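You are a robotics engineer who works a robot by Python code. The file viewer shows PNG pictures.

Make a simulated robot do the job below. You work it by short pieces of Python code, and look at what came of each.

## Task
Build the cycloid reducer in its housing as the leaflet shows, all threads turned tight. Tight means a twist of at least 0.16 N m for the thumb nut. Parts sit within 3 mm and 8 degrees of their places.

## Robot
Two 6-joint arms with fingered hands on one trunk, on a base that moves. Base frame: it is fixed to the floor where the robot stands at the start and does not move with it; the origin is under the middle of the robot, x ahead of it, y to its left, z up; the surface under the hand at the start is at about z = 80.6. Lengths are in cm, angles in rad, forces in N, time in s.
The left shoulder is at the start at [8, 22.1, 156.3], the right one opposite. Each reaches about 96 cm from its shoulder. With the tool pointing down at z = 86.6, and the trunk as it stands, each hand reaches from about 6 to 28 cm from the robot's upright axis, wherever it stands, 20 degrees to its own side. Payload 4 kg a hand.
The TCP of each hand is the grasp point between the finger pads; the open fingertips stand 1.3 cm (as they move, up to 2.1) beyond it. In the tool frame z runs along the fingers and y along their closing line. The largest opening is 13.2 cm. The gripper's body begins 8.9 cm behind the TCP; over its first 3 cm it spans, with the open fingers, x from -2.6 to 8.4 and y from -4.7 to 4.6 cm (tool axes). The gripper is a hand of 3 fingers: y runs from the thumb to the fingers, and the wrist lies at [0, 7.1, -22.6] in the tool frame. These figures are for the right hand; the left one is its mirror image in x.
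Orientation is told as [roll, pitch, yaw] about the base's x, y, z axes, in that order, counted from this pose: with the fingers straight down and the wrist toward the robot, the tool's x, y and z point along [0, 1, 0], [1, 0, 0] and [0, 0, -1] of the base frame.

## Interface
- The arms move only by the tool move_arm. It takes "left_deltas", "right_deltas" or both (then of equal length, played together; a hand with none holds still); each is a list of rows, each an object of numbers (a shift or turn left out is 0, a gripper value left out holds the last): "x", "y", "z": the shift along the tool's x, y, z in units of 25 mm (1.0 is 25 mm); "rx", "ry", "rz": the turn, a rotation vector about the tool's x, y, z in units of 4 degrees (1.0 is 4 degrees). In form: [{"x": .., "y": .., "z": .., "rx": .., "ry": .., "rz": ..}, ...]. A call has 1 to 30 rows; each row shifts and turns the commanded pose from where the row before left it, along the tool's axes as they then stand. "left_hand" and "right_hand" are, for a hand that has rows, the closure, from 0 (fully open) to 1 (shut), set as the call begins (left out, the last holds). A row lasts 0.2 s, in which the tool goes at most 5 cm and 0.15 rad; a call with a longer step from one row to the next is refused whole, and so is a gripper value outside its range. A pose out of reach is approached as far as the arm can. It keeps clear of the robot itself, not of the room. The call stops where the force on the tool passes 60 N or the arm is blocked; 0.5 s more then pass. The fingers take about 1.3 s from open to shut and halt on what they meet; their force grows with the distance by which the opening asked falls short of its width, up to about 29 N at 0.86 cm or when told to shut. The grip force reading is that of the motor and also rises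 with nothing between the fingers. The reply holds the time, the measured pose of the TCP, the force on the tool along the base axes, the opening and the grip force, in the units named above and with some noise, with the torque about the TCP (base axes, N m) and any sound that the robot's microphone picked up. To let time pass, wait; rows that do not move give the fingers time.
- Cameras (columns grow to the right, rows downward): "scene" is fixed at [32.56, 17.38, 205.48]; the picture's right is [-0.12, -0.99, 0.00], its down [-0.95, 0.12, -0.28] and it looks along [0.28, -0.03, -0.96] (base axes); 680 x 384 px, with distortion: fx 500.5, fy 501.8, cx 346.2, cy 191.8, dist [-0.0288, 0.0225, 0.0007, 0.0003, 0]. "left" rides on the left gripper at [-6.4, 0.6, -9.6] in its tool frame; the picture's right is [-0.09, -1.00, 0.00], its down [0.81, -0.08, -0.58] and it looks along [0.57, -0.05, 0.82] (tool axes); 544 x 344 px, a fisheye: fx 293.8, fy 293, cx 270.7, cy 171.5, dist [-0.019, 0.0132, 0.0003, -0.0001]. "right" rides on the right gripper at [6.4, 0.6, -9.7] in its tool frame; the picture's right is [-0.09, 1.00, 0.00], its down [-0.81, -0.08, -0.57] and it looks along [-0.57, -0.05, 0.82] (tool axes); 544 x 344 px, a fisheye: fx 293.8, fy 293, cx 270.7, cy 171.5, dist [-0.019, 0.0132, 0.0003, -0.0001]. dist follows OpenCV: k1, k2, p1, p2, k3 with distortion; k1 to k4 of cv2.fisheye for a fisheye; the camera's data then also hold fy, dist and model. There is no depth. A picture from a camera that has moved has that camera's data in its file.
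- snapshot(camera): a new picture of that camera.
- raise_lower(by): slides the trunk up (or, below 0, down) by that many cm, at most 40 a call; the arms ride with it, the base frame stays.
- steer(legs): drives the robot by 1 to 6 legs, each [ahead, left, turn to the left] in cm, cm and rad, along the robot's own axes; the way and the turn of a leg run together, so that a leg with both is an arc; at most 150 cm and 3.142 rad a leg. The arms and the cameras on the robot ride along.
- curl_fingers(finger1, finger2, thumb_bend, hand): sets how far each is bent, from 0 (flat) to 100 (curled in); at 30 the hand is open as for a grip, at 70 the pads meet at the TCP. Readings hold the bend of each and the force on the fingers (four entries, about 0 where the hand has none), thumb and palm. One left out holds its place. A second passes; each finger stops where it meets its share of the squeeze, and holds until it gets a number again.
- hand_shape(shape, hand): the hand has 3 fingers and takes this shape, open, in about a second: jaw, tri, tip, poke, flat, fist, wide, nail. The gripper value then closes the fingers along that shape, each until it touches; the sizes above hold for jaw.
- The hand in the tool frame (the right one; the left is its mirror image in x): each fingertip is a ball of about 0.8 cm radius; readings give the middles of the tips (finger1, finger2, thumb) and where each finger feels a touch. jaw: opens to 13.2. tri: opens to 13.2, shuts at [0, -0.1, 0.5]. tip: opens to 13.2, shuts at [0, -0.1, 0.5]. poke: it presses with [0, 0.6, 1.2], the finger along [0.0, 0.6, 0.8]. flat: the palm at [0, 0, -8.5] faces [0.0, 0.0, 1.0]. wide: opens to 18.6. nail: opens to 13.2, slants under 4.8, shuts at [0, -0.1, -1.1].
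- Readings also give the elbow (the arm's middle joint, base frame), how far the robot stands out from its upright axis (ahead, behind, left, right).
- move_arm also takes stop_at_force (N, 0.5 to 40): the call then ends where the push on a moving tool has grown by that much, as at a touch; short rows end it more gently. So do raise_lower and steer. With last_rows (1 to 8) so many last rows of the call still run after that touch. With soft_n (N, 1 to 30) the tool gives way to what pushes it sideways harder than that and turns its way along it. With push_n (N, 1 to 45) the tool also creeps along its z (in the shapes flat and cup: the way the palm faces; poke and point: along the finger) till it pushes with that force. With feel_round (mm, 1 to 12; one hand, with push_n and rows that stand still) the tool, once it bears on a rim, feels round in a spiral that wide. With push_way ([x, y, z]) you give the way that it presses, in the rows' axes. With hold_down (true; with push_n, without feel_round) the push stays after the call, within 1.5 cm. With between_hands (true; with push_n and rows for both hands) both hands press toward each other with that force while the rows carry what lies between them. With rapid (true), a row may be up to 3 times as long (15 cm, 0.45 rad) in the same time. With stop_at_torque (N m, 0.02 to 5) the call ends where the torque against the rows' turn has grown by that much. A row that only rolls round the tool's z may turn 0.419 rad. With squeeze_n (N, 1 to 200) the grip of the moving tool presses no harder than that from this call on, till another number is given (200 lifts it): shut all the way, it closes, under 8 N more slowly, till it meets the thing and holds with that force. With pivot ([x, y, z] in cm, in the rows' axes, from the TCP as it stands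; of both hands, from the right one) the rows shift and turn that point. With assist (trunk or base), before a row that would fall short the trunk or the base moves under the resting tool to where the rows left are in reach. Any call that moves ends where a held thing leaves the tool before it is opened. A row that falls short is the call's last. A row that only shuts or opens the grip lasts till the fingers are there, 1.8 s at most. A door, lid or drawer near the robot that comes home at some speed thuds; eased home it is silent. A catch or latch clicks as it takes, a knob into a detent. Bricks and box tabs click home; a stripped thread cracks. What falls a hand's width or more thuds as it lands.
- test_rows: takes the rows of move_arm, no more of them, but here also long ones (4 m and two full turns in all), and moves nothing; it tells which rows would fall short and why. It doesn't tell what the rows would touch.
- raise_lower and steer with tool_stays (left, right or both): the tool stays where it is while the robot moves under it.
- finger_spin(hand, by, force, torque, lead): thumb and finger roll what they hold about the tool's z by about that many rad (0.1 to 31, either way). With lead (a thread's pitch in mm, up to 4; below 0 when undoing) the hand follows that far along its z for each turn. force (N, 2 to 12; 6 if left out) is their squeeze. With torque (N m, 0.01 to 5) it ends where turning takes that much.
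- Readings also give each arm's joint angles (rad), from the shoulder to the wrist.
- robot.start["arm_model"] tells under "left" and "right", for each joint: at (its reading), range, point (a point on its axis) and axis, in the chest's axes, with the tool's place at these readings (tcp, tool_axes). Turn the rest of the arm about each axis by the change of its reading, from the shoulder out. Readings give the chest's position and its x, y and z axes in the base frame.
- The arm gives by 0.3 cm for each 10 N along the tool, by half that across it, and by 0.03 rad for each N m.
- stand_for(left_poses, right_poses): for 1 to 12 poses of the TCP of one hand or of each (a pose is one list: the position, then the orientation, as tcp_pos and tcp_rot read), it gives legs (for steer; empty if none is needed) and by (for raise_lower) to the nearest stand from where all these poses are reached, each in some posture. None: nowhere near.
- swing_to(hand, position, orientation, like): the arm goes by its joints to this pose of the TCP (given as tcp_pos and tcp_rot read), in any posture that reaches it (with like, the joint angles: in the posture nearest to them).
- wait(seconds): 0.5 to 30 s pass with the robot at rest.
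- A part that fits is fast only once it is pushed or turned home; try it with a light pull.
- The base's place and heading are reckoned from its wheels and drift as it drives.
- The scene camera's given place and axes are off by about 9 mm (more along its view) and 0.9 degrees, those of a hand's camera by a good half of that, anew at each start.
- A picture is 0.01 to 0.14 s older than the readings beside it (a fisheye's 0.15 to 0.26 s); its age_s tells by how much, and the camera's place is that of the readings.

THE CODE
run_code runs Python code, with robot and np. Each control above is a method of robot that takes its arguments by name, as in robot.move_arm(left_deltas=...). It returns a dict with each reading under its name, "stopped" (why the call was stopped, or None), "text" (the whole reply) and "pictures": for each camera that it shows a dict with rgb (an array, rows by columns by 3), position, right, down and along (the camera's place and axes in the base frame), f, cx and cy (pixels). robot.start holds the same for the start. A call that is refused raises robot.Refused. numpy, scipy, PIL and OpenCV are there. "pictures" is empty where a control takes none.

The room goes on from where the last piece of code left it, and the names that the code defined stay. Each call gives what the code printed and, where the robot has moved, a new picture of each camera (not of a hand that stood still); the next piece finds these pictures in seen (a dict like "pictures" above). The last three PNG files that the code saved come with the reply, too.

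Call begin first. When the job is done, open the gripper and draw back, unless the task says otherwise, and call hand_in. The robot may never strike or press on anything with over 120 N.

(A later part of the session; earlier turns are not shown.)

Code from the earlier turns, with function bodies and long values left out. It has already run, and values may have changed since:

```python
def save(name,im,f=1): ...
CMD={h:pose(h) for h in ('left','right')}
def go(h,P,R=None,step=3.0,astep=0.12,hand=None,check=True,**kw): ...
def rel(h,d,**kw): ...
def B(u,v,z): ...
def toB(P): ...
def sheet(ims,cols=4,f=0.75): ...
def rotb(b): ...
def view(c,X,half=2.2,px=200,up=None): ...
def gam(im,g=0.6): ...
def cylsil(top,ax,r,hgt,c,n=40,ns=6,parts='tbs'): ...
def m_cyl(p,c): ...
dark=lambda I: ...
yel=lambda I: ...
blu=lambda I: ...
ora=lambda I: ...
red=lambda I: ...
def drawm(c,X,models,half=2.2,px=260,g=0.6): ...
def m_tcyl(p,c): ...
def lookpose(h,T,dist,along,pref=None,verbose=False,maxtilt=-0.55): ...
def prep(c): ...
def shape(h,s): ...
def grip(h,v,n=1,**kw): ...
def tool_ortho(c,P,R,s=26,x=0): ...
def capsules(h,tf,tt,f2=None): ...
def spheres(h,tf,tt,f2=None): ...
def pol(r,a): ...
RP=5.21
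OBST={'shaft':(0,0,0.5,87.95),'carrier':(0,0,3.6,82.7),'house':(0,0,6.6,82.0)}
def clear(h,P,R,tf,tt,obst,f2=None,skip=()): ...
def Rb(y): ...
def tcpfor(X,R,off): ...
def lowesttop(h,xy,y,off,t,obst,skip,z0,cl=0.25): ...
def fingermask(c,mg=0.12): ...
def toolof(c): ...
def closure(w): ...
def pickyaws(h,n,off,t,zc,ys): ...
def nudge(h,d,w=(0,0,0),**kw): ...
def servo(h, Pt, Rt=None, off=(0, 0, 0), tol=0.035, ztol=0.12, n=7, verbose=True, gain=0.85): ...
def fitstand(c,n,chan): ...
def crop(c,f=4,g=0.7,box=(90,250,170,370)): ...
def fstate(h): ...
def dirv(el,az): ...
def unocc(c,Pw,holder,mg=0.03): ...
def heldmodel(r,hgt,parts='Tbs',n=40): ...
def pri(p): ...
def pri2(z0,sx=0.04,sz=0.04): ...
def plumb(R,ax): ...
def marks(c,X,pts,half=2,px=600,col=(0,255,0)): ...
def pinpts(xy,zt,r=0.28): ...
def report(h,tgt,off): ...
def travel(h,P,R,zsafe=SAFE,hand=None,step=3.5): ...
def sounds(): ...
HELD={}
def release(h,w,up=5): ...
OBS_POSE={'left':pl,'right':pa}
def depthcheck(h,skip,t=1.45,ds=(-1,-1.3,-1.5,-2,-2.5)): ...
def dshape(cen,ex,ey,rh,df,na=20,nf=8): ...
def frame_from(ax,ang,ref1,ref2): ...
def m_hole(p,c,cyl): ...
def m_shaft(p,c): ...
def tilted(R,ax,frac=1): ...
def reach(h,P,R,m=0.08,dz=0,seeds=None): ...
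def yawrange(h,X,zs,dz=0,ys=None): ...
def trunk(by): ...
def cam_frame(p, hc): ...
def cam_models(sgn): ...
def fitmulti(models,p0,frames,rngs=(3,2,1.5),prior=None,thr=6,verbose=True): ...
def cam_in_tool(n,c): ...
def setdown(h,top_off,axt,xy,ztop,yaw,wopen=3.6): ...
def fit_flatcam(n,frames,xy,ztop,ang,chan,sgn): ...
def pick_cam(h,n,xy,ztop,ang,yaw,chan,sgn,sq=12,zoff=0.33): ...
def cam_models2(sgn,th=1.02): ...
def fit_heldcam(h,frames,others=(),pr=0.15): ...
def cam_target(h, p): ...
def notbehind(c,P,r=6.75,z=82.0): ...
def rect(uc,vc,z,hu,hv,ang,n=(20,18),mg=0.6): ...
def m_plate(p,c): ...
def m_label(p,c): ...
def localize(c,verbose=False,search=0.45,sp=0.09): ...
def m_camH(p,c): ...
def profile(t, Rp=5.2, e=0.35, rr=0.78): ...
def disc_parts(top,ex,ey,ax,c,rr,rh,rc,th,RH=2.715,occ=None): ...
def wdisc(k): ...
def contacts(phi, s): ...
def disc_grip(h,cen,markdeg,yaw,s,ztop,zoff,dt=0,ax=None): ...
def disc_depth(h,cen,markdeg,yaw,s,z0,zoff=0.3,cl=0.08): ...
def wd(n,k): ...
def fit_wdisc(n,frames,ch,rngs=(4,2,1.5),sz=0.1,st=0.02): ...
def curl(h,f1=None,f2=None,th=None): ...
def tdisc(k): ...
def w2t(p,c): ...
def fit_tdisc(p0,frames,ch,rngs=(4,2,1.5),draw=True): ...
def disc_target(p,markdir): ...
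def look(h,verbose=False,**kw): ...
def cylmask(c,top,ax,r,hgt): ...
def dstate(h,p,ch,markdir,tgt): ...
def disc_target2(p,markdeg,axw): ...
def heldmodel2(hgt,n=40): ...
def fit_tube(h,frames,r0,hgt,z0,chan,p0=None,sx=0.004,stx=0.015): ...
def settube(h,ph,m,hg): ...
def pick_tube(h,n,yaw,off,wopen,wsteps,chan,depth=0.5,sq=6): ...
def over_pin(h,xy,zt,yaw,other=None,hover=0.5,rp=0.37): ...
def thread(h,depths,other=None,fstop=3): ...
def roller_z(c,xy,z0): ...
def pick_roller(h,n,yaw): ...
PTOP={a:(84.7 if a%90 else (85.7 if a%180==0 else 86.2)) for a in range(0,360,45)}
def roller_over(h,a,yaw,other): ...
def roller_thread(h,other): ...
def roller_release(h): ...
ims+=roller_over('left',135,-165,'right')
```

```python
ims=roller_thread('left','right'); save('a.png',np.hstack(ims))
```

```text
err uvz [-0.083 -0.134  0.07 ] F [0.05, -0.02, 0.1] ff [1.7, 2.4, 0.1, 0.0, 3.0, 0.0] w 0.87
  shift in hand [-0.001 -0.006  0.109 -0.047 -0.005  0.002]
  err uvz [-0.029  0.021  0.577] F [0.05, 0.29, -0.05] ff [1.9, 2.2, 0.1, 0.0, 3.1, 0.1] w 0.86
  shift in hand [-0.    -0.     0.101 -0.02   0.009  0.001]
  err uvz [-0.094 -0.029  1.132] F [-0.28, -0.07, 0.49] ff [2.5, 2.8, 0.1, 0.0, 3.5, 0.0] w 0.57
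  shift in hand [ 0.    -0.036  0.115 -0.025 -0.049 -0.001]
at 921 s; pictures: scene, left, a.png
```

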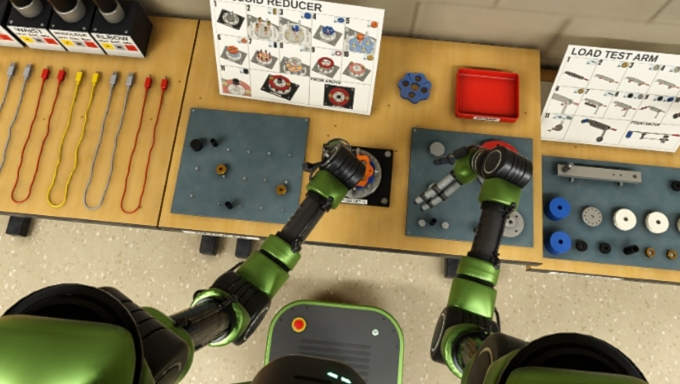

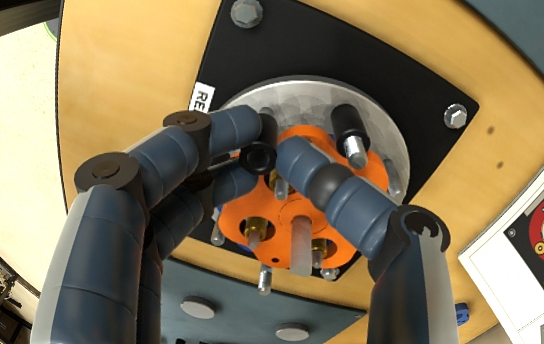

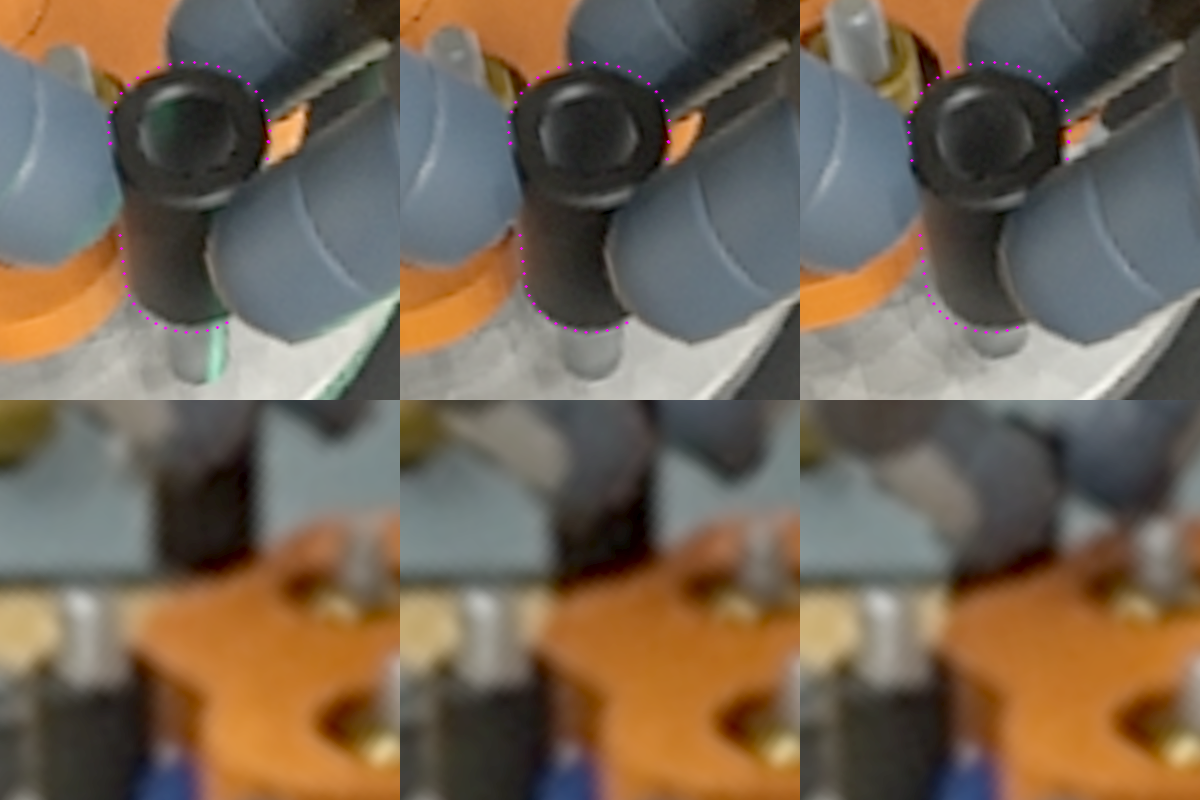

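```python
ims=roller_release('left')
ims+=pick_roller('left','rol1',-135)
ims+=roller_over('left',45,-135,'right')
save('a.png',sheet(ims,3,1))
```

```text
w 1.65 gf 0.0 ff [0.0, 0.0, 0.0, 0.1, 0.1, 0.0] tips [[-1.26, 1.66, 0.56], [1.21, 1.63, 0.53], [0.06, -1.79, 0.45]] F [-0.03, -0.21, 0.54]
fit [ 0.002  0.116 85.142] n 65 med 0.21
  clearance (1.48, 'peg3.5,34.55')
  part at [ 4.779 38.428] was [ 4.776 38.42 ] n (14, 0)
  part at [ 4.799 38.438] err [-0.025  0.072  0.033] n (6, 0)
  again [-0.019 -0.016  0.017]
fit [ 4.795 38.431  0.744  2.813] n 52 med 0.19
  w 1.02 gf 7.2 ff [2.2, 1.8, 0.1, 0.0, 3.8, 0.0] tips [[-1.26, 1.12, 0.57], [1.25, 1.25, 0.35], [-0.01, -1.05, 0.34]] F [0.23, 0.61, -0.15]
  w 1.01 gf 6.8 ff [2.4, 2.0, 0.0, 0.1, 4.0, 0.0] tips [[-1.15, 0.94, 0.4], [1.16, 1.29, 0.47], [-0.01, -1.05, 0.34]] F [0.02, -0.26, -0.07]
fit [ 0.     0.391 -0.153  0.     0.084  0.718] n 86 med 0.26
  top before [ 0.003  0.314 -0.047]
  bottom [-0.     0.147  2.759] tilt [0.017 4.803]
  over pin err [ 0.014 -0.012 -0.028] n (9, 39)
at 956 s; pictures: scene, left, a.png
```

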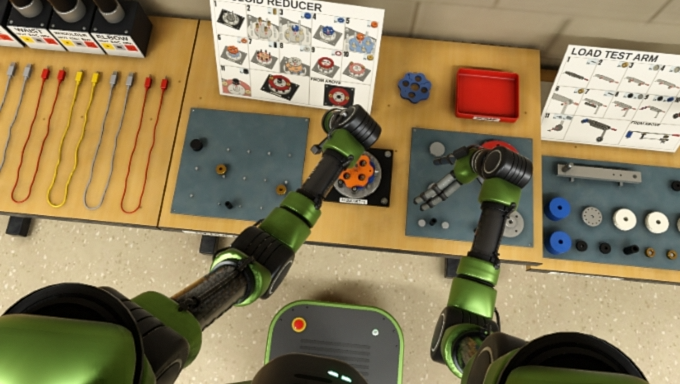

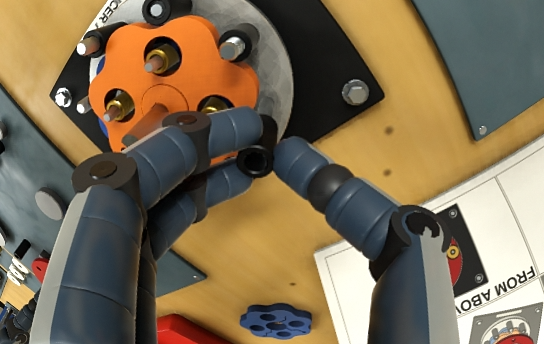

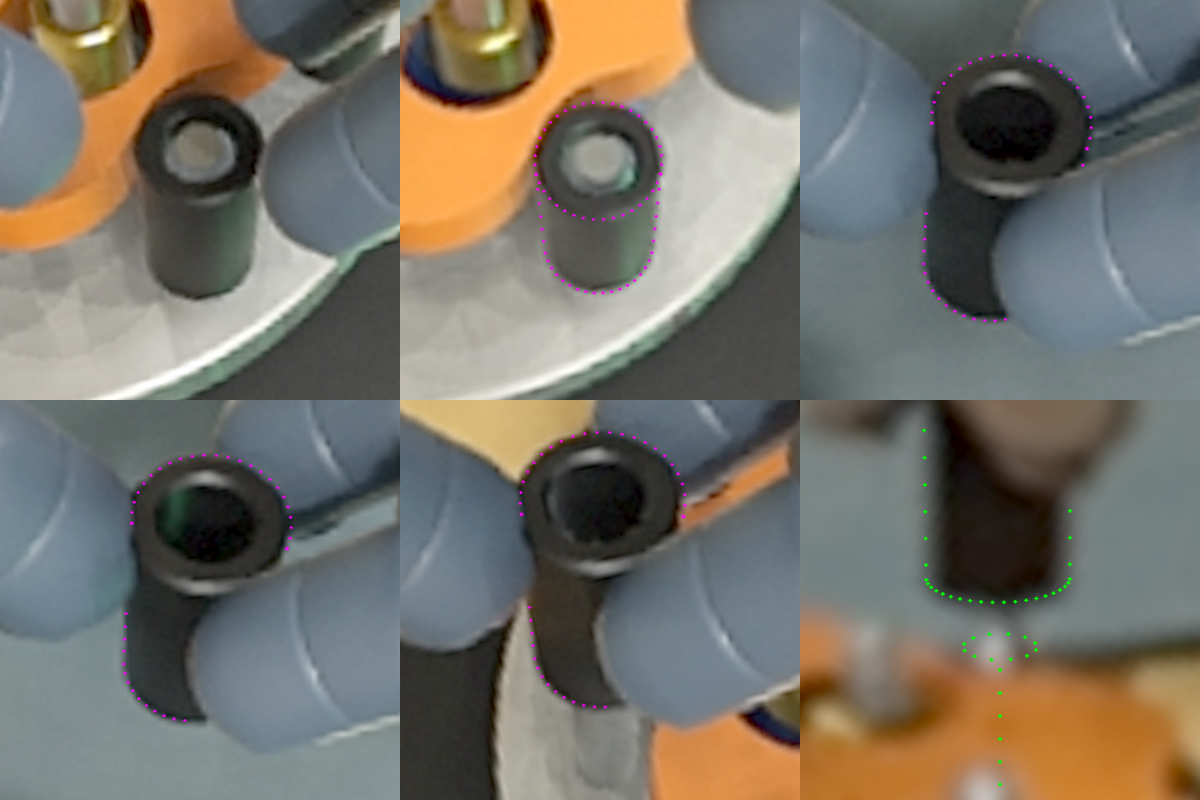

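```python
ims=roller_thread('left','right'); save('a.png',np.hstack(ims))
if HELD['left']['ok']:
    ims=roller_release('left')
    ims+=pick_roller('left','rol5',-148)
    ims+=roller_over('left',0,-150,'right')
    save('b.png',sheet(ims,3,1))
```

```text
err uvz [ 0.008 -0.052  0.122] F [-0.24, -0.24, 0.01] ff [2.4, 2.7, 0.1, 0.0, 4.0, 0.1] w 1.0
  shift in hand [ 0.    -0.044 -0.017 -0.006 -0.033 -0.001]
  err uvz [0.017 0.001 0.487] F [0.09, -0.21, 0.27] ff [2.4, 2.4, 0.0, 0.0, 3.8, 0.0] w 1.0
  shift in hand [ 0.    -0.018 -0.016  0.012 -0.009 -0.018]
  err uvz [0.045 0.026 1.245] F [0.24, 0.12, -0.24] ff [2.4, 2.6, 0.0, 0.0, 3.9, 0.0] w 1.0
  shift in hand [ 0.    -0.013 -0.013  0.009 -0.007 -0.012]
  w 1.64 gf 0.0 ff [0.0, 0.0, 0.0, 0.1, 0.0, 0.0] tips [[-1.16, 1.6, 0.53], [1.23, 1.53, 0.42], [0.0, -1.76, 0.45]] F [-0.31, 0.54, 0.0]
fit [-0.06   0.009 85.124] n 64 med 0.29
  clearance (1.19, 'peg-11.5,29.05')
  part at [-11.832  31.829] was [-11.816  31.802] n (11, 0)
  part at [-11.833  31.833] err [-0.015 -0.04  -0.006] n (11, 0)
fit [-11.833  31.833   0.737   2.818] n 51 med 0.16
  w 1.32 gf 6.7 ff [1.7, 1.5, 0.0, 0.0, 2.9, 0.0] tips [[-1.29, 1.13, 0.39], [1.12, 1.0, 0.42], [0.02, -1.22, 0.16]] F [-0.5, 0.21, 0.16]
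  w 0.92 gf 7.6 ff [3.0, 2.0, 0.0, 0.0, 4.4, 0.0] tips [[-1.27, 1.11, 0.41], [1.12, 1.0, 0.42], [-0.05, -1.1, 0.28]] F [0.17, -0.1, -0.32]
fit [0.002 0.294 0.13  0.006 0.039 0.733] n 85 med 0.29
  top before [-0.003  0.307 -0.024]
  bottom [-0.016  0.18   3.049] tilt [0.349 2.23 ]
  over pin err [-0.033 -0.084  0.02 ] n (20, 43)
at 1002 s; pictures: scene, left, a.png, b.png
```

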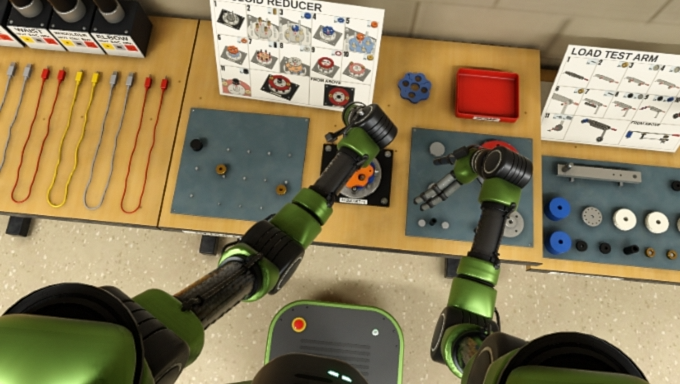

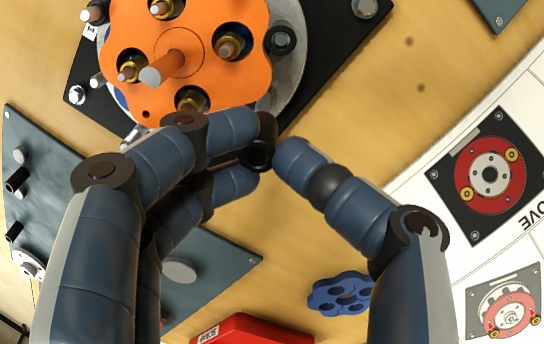

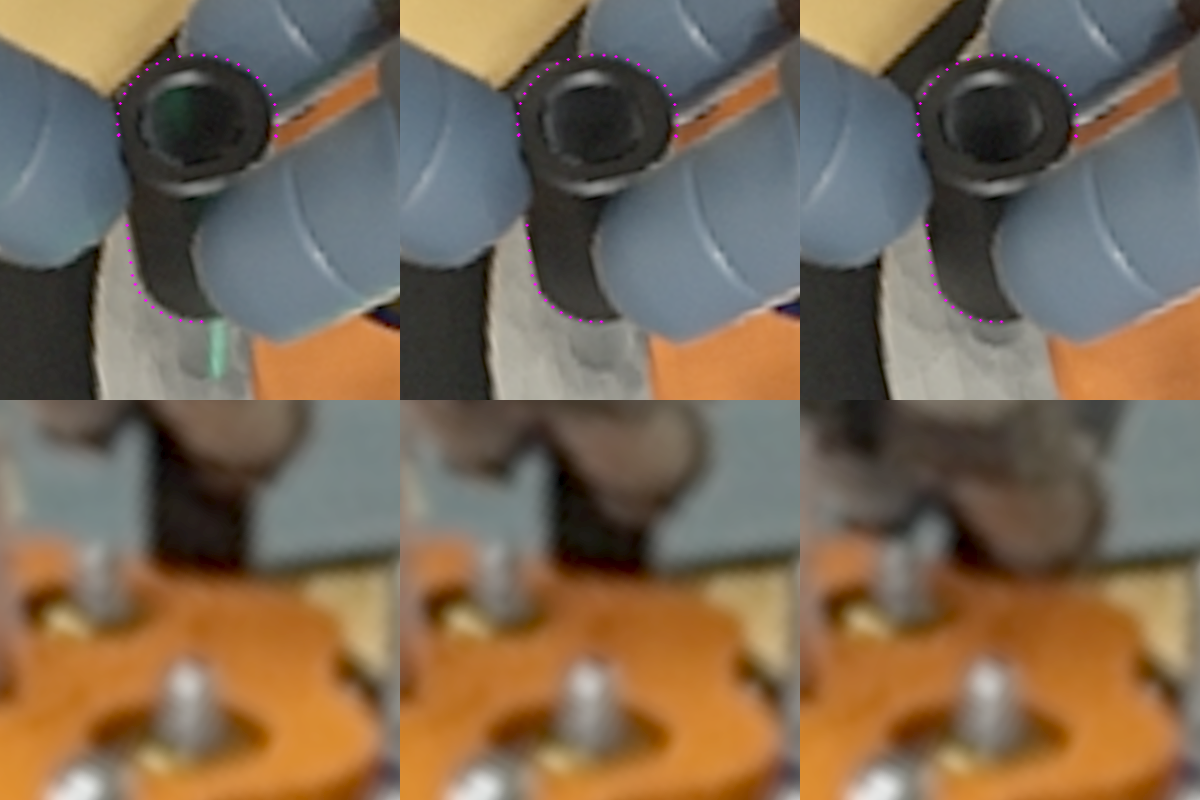

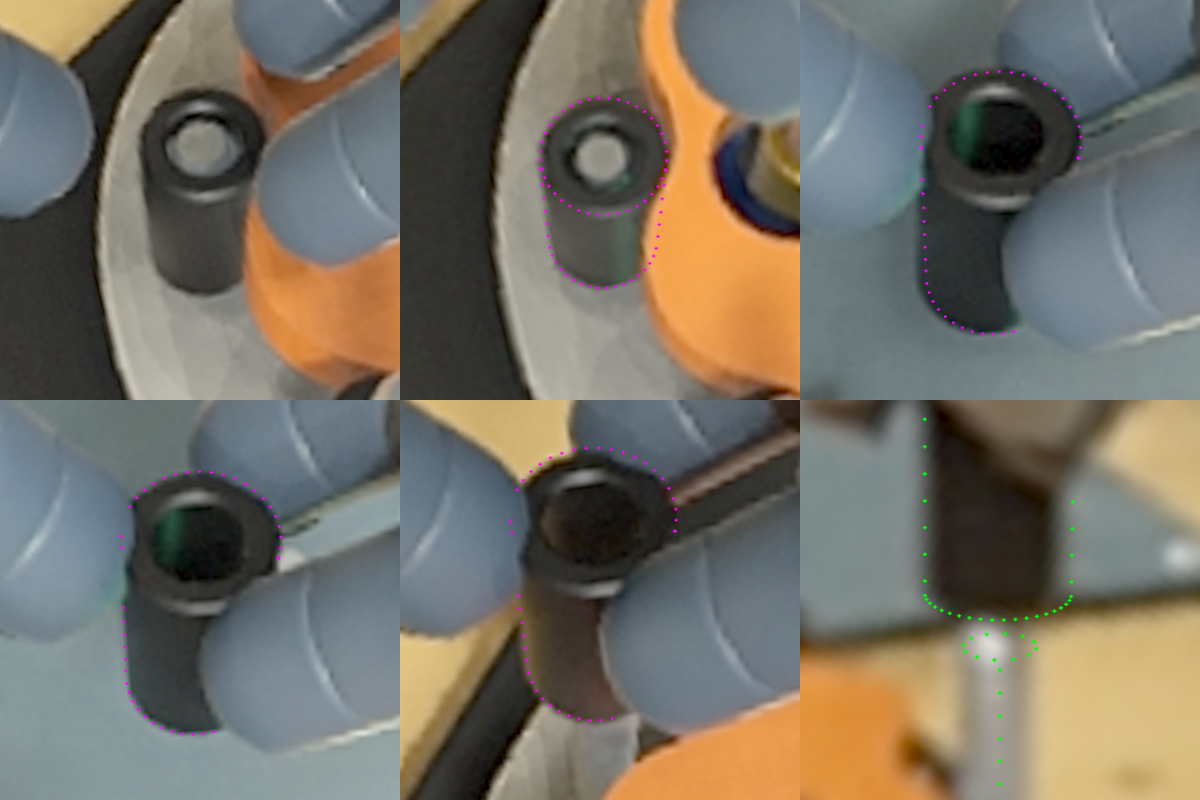

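```python
import inspect
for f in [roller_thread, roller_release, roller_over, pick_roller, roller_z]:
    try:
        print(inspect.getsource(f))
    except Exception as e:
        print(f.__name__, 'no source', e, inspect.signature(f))
print({h:(list(HELD[h].keys()) if HELD[h] else None) for h in HELD})
```

```text
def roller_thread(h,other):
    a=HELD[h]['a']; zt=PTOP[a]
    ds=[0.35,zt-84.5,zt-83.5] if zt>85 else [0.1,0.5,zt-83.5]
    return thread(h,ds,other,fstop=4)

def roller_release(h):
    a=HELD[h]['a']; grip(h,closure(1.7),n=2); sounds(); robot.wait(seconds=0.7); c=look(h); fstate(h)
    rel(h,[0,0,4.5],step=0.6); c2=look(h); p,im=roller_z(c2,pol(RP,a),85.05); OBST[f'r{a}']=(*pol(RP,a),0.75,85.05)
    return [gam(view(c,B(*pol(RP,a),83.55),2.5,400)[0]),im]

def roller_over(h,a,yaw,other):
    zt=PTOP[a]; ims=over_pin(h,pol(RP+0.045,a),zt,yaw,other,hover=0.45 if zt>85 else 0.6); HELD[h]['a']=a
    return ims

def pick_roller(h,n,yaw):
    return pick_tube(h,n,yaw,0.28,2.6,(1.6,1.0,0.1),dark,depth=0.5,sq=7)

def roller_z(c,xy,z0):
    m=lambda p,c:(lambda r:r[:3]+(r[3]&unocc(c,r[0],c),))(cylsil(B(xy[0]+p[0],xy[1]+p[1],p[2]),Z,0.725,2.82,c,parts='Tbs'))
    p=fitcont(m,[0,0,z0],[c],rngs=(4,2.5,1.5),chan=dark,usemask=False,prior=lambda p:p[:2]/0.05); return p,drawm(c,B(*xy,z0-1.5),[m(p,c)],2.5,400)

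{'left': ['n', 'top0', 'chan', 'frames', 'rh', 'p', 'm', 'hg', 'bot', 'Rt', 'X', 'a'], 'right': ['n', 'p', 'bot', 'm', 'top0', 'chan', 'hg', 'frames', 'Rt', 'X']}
at 1002 s; pictures: none, as the robot has not moved
```

```python
ims=roller_thread('left','right')
print('ok',HELD['left']['ok'])
if HELD['left']['ok']:
    ims=list(ims)+roller_release('left')
save(sheet(ims),'a.png')
```

```text
err uvz [-0.001 -0.02   0.344] F [-0.53, -0.23, 0.27] ff [3.5, 3.0, 0.0, 0.1, 5.1, 0.0] w 0.75
  shift in hand [ 0.     0.001  0.044  0.008 -0.03  -0.001]
  err uvz [0.003 0.075 1.256] F [-0.51, 0.17, -0.07] ff [4.1, 3.0, 0.0, 0.1, 5.5, 0.0] w 0.81
  shift in hand [ 0.     0.079  0.06   0.012  0.036 -0.   ]
  err uvz [-0.015  0.088  2.213] F [-0.29, 0.29, -0.01] ff [3.7, 3.0, 0.0, 0.0, 5.2, 0.1] w 0.72
  shift in hand [-0.    -0.007  0.069  0.026 -0.012  0.   ]
ok True
  w 1.78 gf 0.0 ff [0.0, 0.1, 0.0, 0.0, 0.0, 0.0] tips [[-1.24, 1.53, 0.48], [1.21, 1.74, 0.52], [0.05, -1.83, 0.42]] F [0.04, 0.14, -0.02]
fit [-0.003  0.002 85.057] n 43 med 0.25
Traceback (most recent call last):
  File "code109", line 5, in <module>
    save(sheet(ims),'a.png')
         ~~~~~^^^^^
  File "code19", line 17, in sheet
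    return np.vstack([np.hstack(ims[i:i+cols]) for i in range(0,len(ims),cols)])
                      ~~~~~~~~~^^^^^^^^^^^^^^^
ValueError: all the input array dimensions except for the concatenation axis must match exactly, but along dimension 0, the array at index 0 has size 600 and the array at index 3 has size 300
at 1016 s; pictures: scene, left
```

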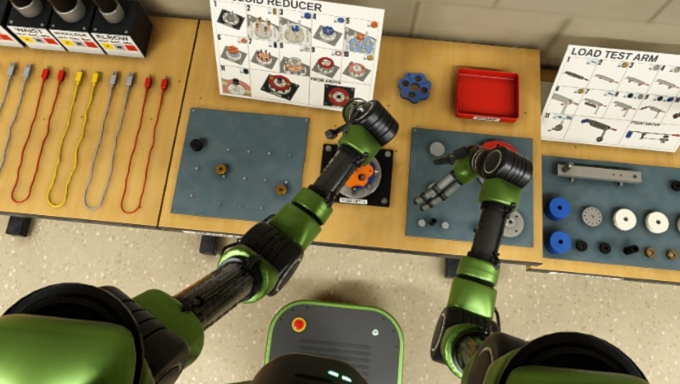

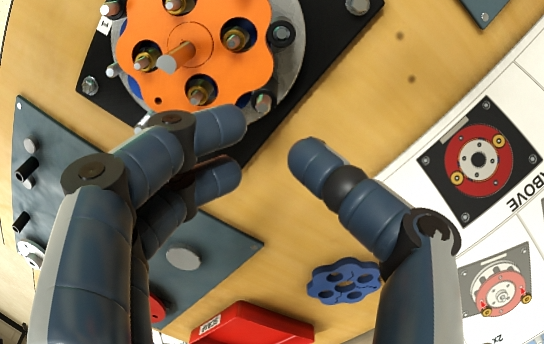

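```python
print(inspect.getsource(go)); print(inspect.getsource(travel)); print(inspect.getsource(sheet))
print(toB(CMD['left'][0]), toB(CMD['right'][0]))
go('left',B(-4,16,93),Rb(-160),hand=0)
go('left',*OBS_POSE['left'])
go('right',B(-4,-20,93),Rb(140))
ims=pick_roller('right','rol6',170)
save(sheet(ims),'a.png')
```

```text
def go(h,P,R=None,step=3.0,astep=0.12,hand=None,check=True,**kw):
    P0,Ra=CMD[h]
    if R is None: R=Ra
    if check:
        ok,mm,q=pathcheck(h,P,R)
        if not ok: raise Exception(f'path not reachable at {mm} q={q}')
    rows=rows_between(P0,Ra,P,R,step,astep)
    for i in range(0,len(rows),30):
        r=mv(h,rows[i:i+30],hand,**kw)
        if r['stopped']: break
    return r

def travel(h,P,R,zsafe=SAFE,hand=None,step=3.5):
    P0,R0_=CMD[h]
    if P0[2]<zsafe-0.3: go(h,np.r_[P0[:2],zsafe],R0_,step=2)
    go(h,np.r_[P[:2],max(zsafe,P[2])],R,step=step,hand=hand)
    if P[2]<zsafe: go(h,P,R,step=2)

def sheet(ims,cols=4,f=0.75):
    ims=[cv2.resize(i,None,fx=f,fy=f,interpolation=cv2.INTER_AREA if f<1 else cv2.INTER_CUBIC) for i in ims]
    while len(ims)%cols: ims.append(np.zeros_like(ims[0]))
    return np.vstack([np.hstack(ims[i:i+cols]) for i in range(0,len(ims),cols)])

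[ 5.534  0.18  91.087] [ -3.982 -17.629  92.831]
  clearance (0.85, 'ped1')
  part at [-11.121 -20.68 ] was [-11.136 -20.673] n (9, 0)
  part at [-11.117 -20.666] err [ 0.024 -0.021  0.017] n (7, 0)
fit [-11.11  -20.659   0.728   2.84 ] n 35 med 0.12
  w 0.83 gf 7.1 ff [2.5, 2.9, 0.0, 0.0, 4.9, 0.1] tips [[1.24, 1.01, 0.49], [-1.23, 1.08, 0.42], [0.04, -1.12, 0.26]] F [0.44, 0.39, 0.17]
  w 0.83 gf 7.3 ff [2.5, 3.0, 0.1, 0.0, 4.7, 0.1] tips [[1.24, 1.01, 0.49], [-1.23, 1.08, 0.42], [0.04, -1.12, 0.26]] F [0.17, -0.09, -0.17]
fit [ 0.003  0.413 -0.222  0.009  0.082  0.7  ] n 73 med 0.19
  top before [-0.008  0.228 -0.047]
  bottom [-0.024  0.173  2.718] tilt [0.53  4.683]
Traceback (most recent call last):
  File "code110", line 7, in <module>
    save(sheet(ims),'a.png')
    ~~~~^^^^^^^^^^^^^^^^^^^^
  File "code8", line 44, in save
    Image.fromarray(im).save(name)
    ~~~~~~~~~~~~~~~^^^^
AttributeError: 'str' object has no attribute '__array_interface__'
at 1039 s; pictures: scene, right, left
```

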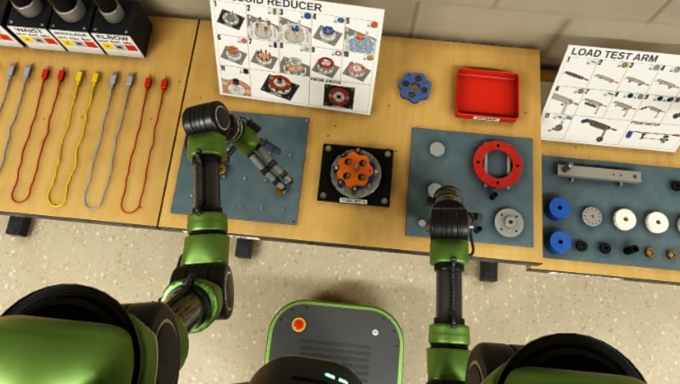

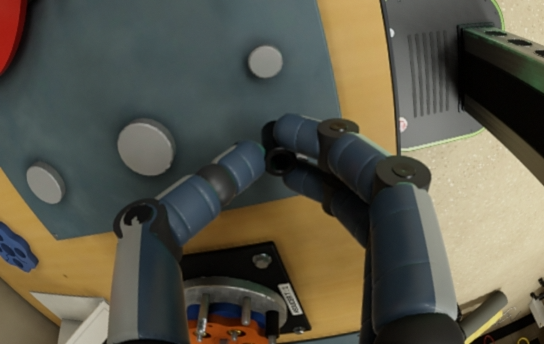

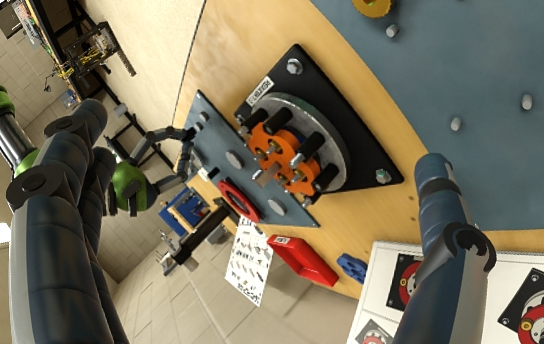

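```python
def sheet2(ims,W=1400):
    rows=[];cur=[];w=0
    for i in ims:
        if w+i.shape[1]>W and cur: rows.append(cur);cur=[];w=0
        cur.append(i);w+=i.shape[1]
    rows.append(cur)
    out=[]
    for r in rows:
        H=max(i.shape[0] for i in r); a=np.zeros((H,W,3),np.uint8); x=0
        for i in r: a[:i.shape[0],x:x+i.shape[1]]=i[:,:W-x]; x+=i.shape[1]
        out.append(a)
    a=np.vstack(out); return a[:,:max(sum(i.shape[1] for i in r) for r in rows)]
ims2=roller_over('right',270,140,'left')
save('a.png',sheet2(ims+ims2,1600))
```

```text
  over pin err [-0.027 -0.014 -0.002] n (23, 45)
at 1049 s; pictures: scene, right, a.png
```

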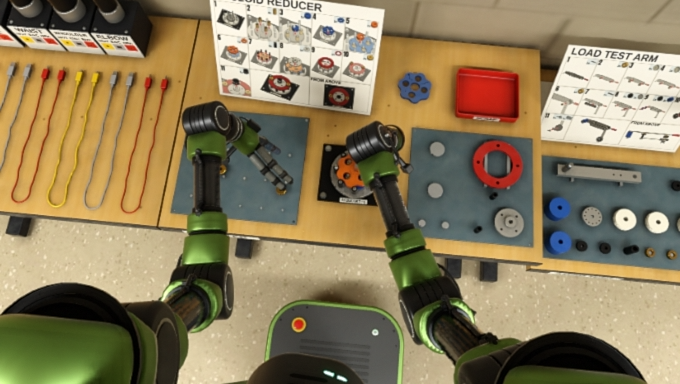

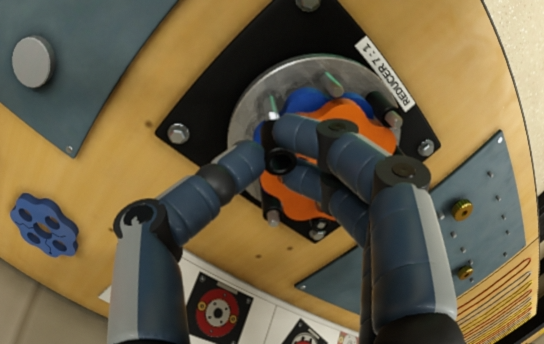

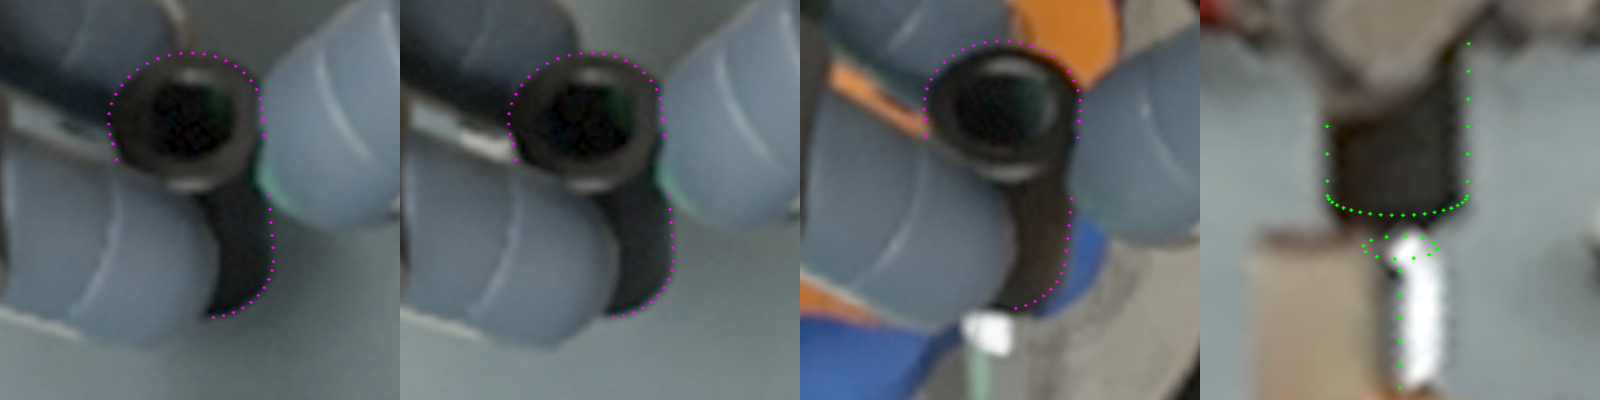

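```python
ims=roller_thread('right','left')
print('ok',HELD['right']['ok'])
if HELD['right']['ok']:
    ims=list(ims)+roller_release('right')
save('a.png',sheet2(ims,2000))
```

```text
err uvz [-0.064 -0.01   0.362] F [-0.1, 0.21, -0.32] ff [2.6, 4.1, 0.0, 0.0, 5.3, 0.0] w 0.68
  shift in hand [-0.    -0.08   0.046 -0.028 -0.063 -0.002]
  err uvz [-0.016  0.007  1.742] F [-0.49, 1.25, 0.73] ff [3.2, 4.8, 0.1, 0.0, 4.6, 0.0] w 0.65
  shift in hand [-0.    -0.007  0.047 -0.014 -0.029 -0.002]
  err uvz [-0.028 -0.02   2.812] F [-1.22, 0.66, 0.16] ff [4.0, 5.4, 0.0, 0.1, 5.9, 0.1] w 0.76
  shift in hand [-0.     0.05   0.065 -0.014  0.018 -0.001]
ok True
  w 1.7 gf 0.1 ff [0.1, 0.0, 0.1, 0.0, 0.1, 0.0] tips [[1.17, 1.64, 0.52], [-1.18, 1.61, 0.51], [0.04, -1.82, 0.37]] F [-0.18, 0.12, 0.1]
fit [-0.006  0.    84.903] n 56 med 0.25
at 1065 s; pictures: scene, right, a.png
```

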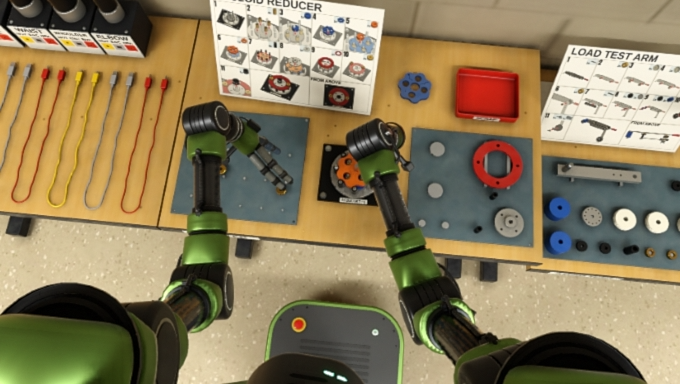

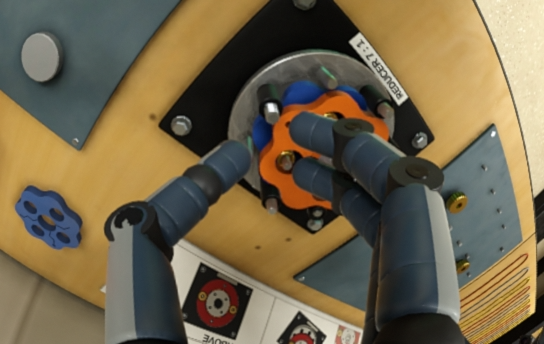

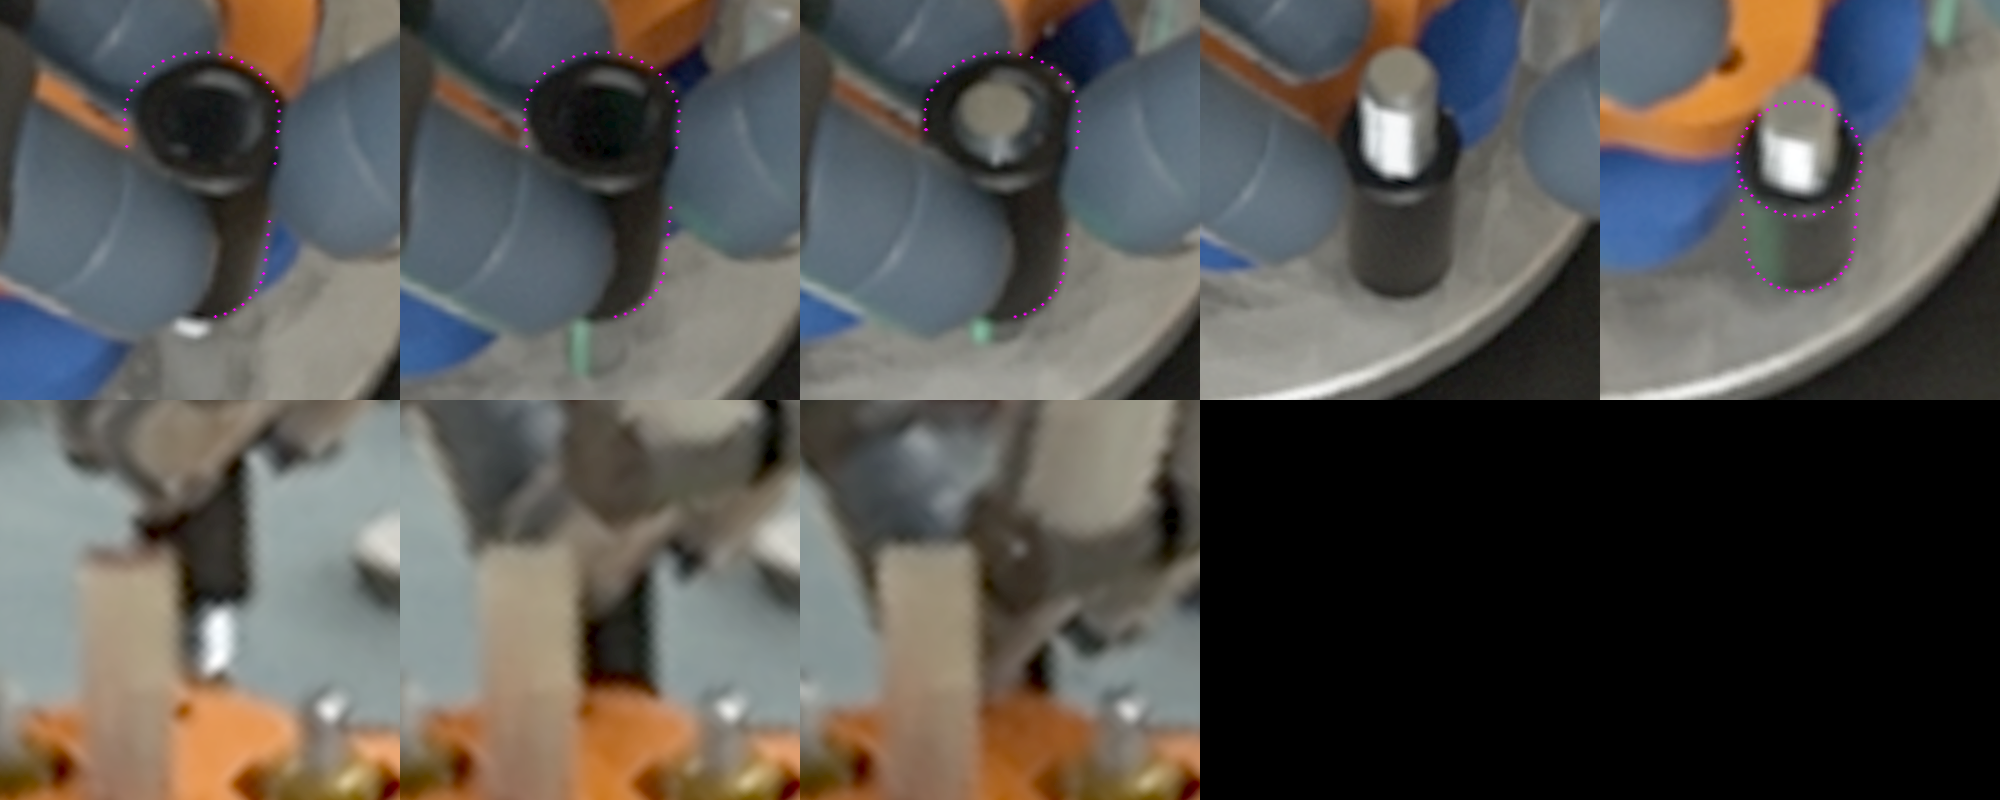

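```python
ims=pick_roller('right','rol7',100)
ims2=roller_over('right',225,165,'left')
save('a.png',sheet2(ims+ims2,1600))
```

```text
clearance (1.69, 'ring')
  part at [ -2.853 -36.051] was [ -2.835 -36.066] n (7, 0)
  part at [ -2.86  -36.057] err [ 0.006 -0.042  0.031] n (6, 0)
fit [ -2.856 -36.051   0.737   2.791] n 47 med 0.14
  w 0.47 gf 7.6 ff [4.0, 4.2, 0.0, 0.1, 7.5, 0.1] tips [[1.21, 0.99, 0.44], [-1.22, 1.08, 0.51], [0.0, -1.11, 0.45]] F [-0.4, -0.18, -0.22]
  w 0.47 gf 6.9 ff [4.1, 4.4, 0.0, 0.0, 7.3, 0.0] tips [[1.21, 0.99, 0.44], [-1.22, 1.08, 0.51], [0.0, -1.11, 0.45]] F [-0.25, -0.06, 0.23]
fit [-0.002  0.385 -0.103 -0.004  0.065  0.716] n 86 med 0.16
  top before [ 0.011  0.257 -0.061]
  bottom [0.009 0.196 2.789] tilt [-0.212  3.747]
  over pin err [-0.002 -0.036  0.002] n (13, 43)
at 1090 s; pictures: scene, right, a.png
```

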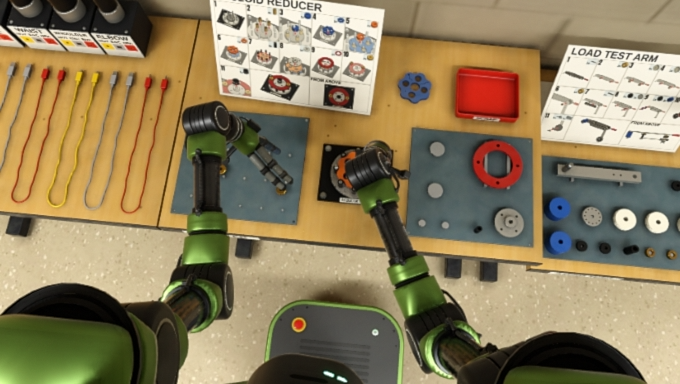

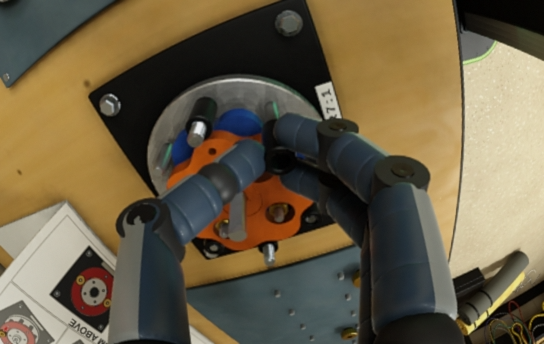

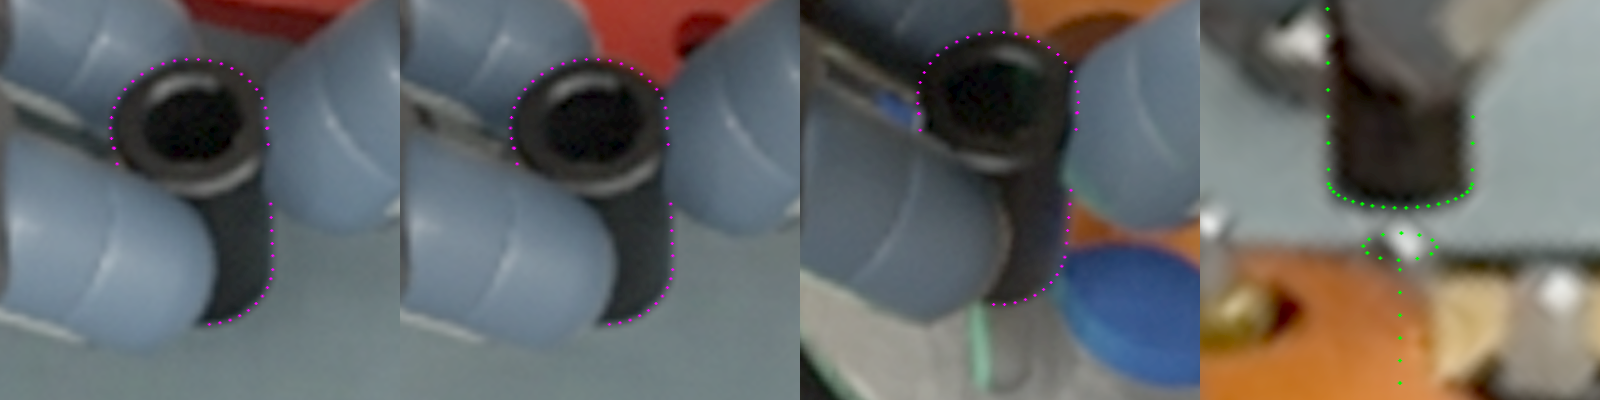

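```python
ims=roller_thread('right','left')
print('ok',HELD['right']['ok'])
if HELD['right']['ok']:
    ims=list(ims)+roller_release('right')
save('a.png',sheet2(ims,2000),0.7)
```

```text
err uvz [-0.038 -0.011  0.187] F [-0.3, -0.09, -0.01] ff [4.5, 5.0, 0.0, 0.0, 7.1, 0.0] w 0.46
  shift in hand [-0.     0.019 -0.053 -0.028 -0.005 -0.021]
  err uvz [-0.038  0.01   0.407] F [-0.07, -0.22, 0.45] ff [4.4, 4.9, 0.0, 0.0, 7.1, 0.0] w 0.46
  shift in hand [-0.     0.019 -0.033 -0.017 -0.003 -0.011]
  err uvz [ 0.014 -0.067  1.314] F [0.59, -0.26, 0.51] ff [4.6, 5.0, 0.0, 0.0, 7.4, 0.1] w 0.46
  shift in hand [-0.001  0.024 -0.032 -0.02   0.016 -0.004]
ok True
  w 1.87 gf 0.0 ff [0.0, 0.0, 0.0, 0.0, 0.0, 0.0] tips [[1.23, 1.7, 0.48], [-1.2, 1.66, 0.53], [0.01, -1.77, 0.4]] F [-0.18, -0.12, 0.3]
fit [ 0.008 -0.012 84.96 ] n 66 med 0.28
at 1103 s; pictures: scene, right, a.png
```

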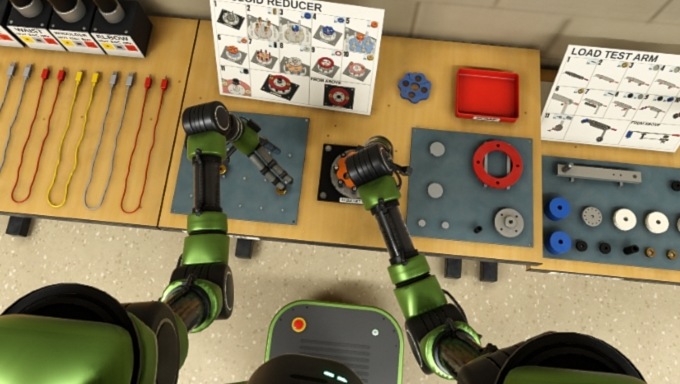

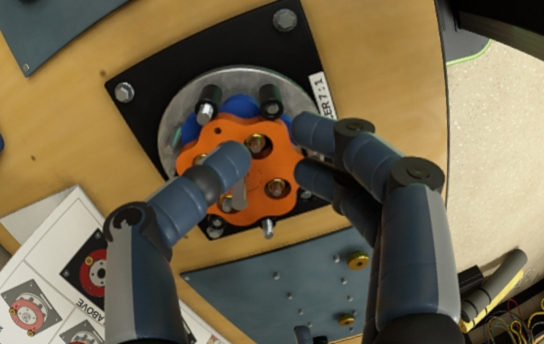

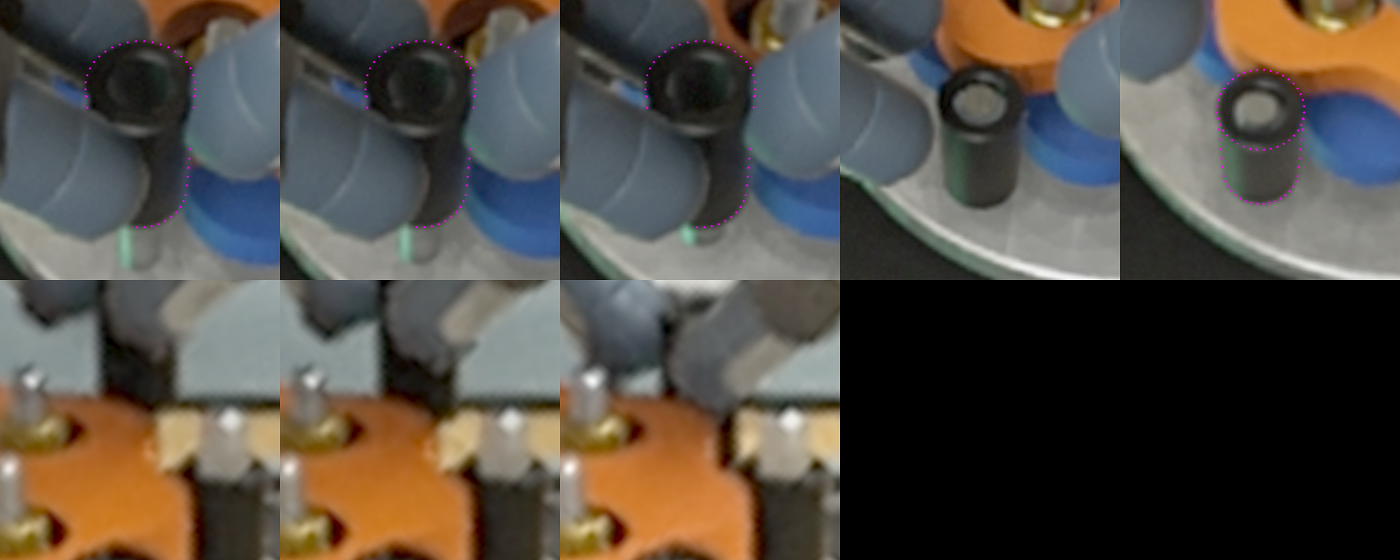

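```python
ims=pick_roller('right','rol8',140)
ims2=roller_over('right',315,135,'left')
save('a.png',sheet2(ims+ims2,1600))
```

```text
clearance (2.18, 'flange')
  part at [-12.051 -32.202] was [-12.07  -32.193] n (5, 0)
  part at [-12.042 -32.192] err [ 0.004  0.039 -0.028] n (5, 0)
fit [-12.039 -32.189   0.73    2.826] n 52 med 0.19
  w 0.9 gf 7.0 ff [3.0, 2.0, 0.0, 0.0, 4.7, 0.1] tips [[1.22, 1.04, 0.5], [-1.15, 1.03, 0.56], [0.04, -1.1, 0.33]] F [0.1, 0.44, 0.15]
  w 0.9 gf 7.2 ff [3.0, 2.1, 0.0, 0.0, 4.6, 0.0] tips [[1.22, 1.04, 0.5], [-1.15, 1.03, 0.56], [0.04, -1.1, 0.33]] F [0.37, 0.02, -0.33]
fit [-0.009  0.379 -0.028 -0.021  0.093  0.703] n 90 med 0.17
  top before [-0.05   0.289 -0.002]
  bottom [0.053 0.108 2.898] tilt [-1.198  5.32 ]
  over pin err [0.014 0.033 0.08 ] n (17, 32)
at 1128 s; pictures: scene, right, a.png
```

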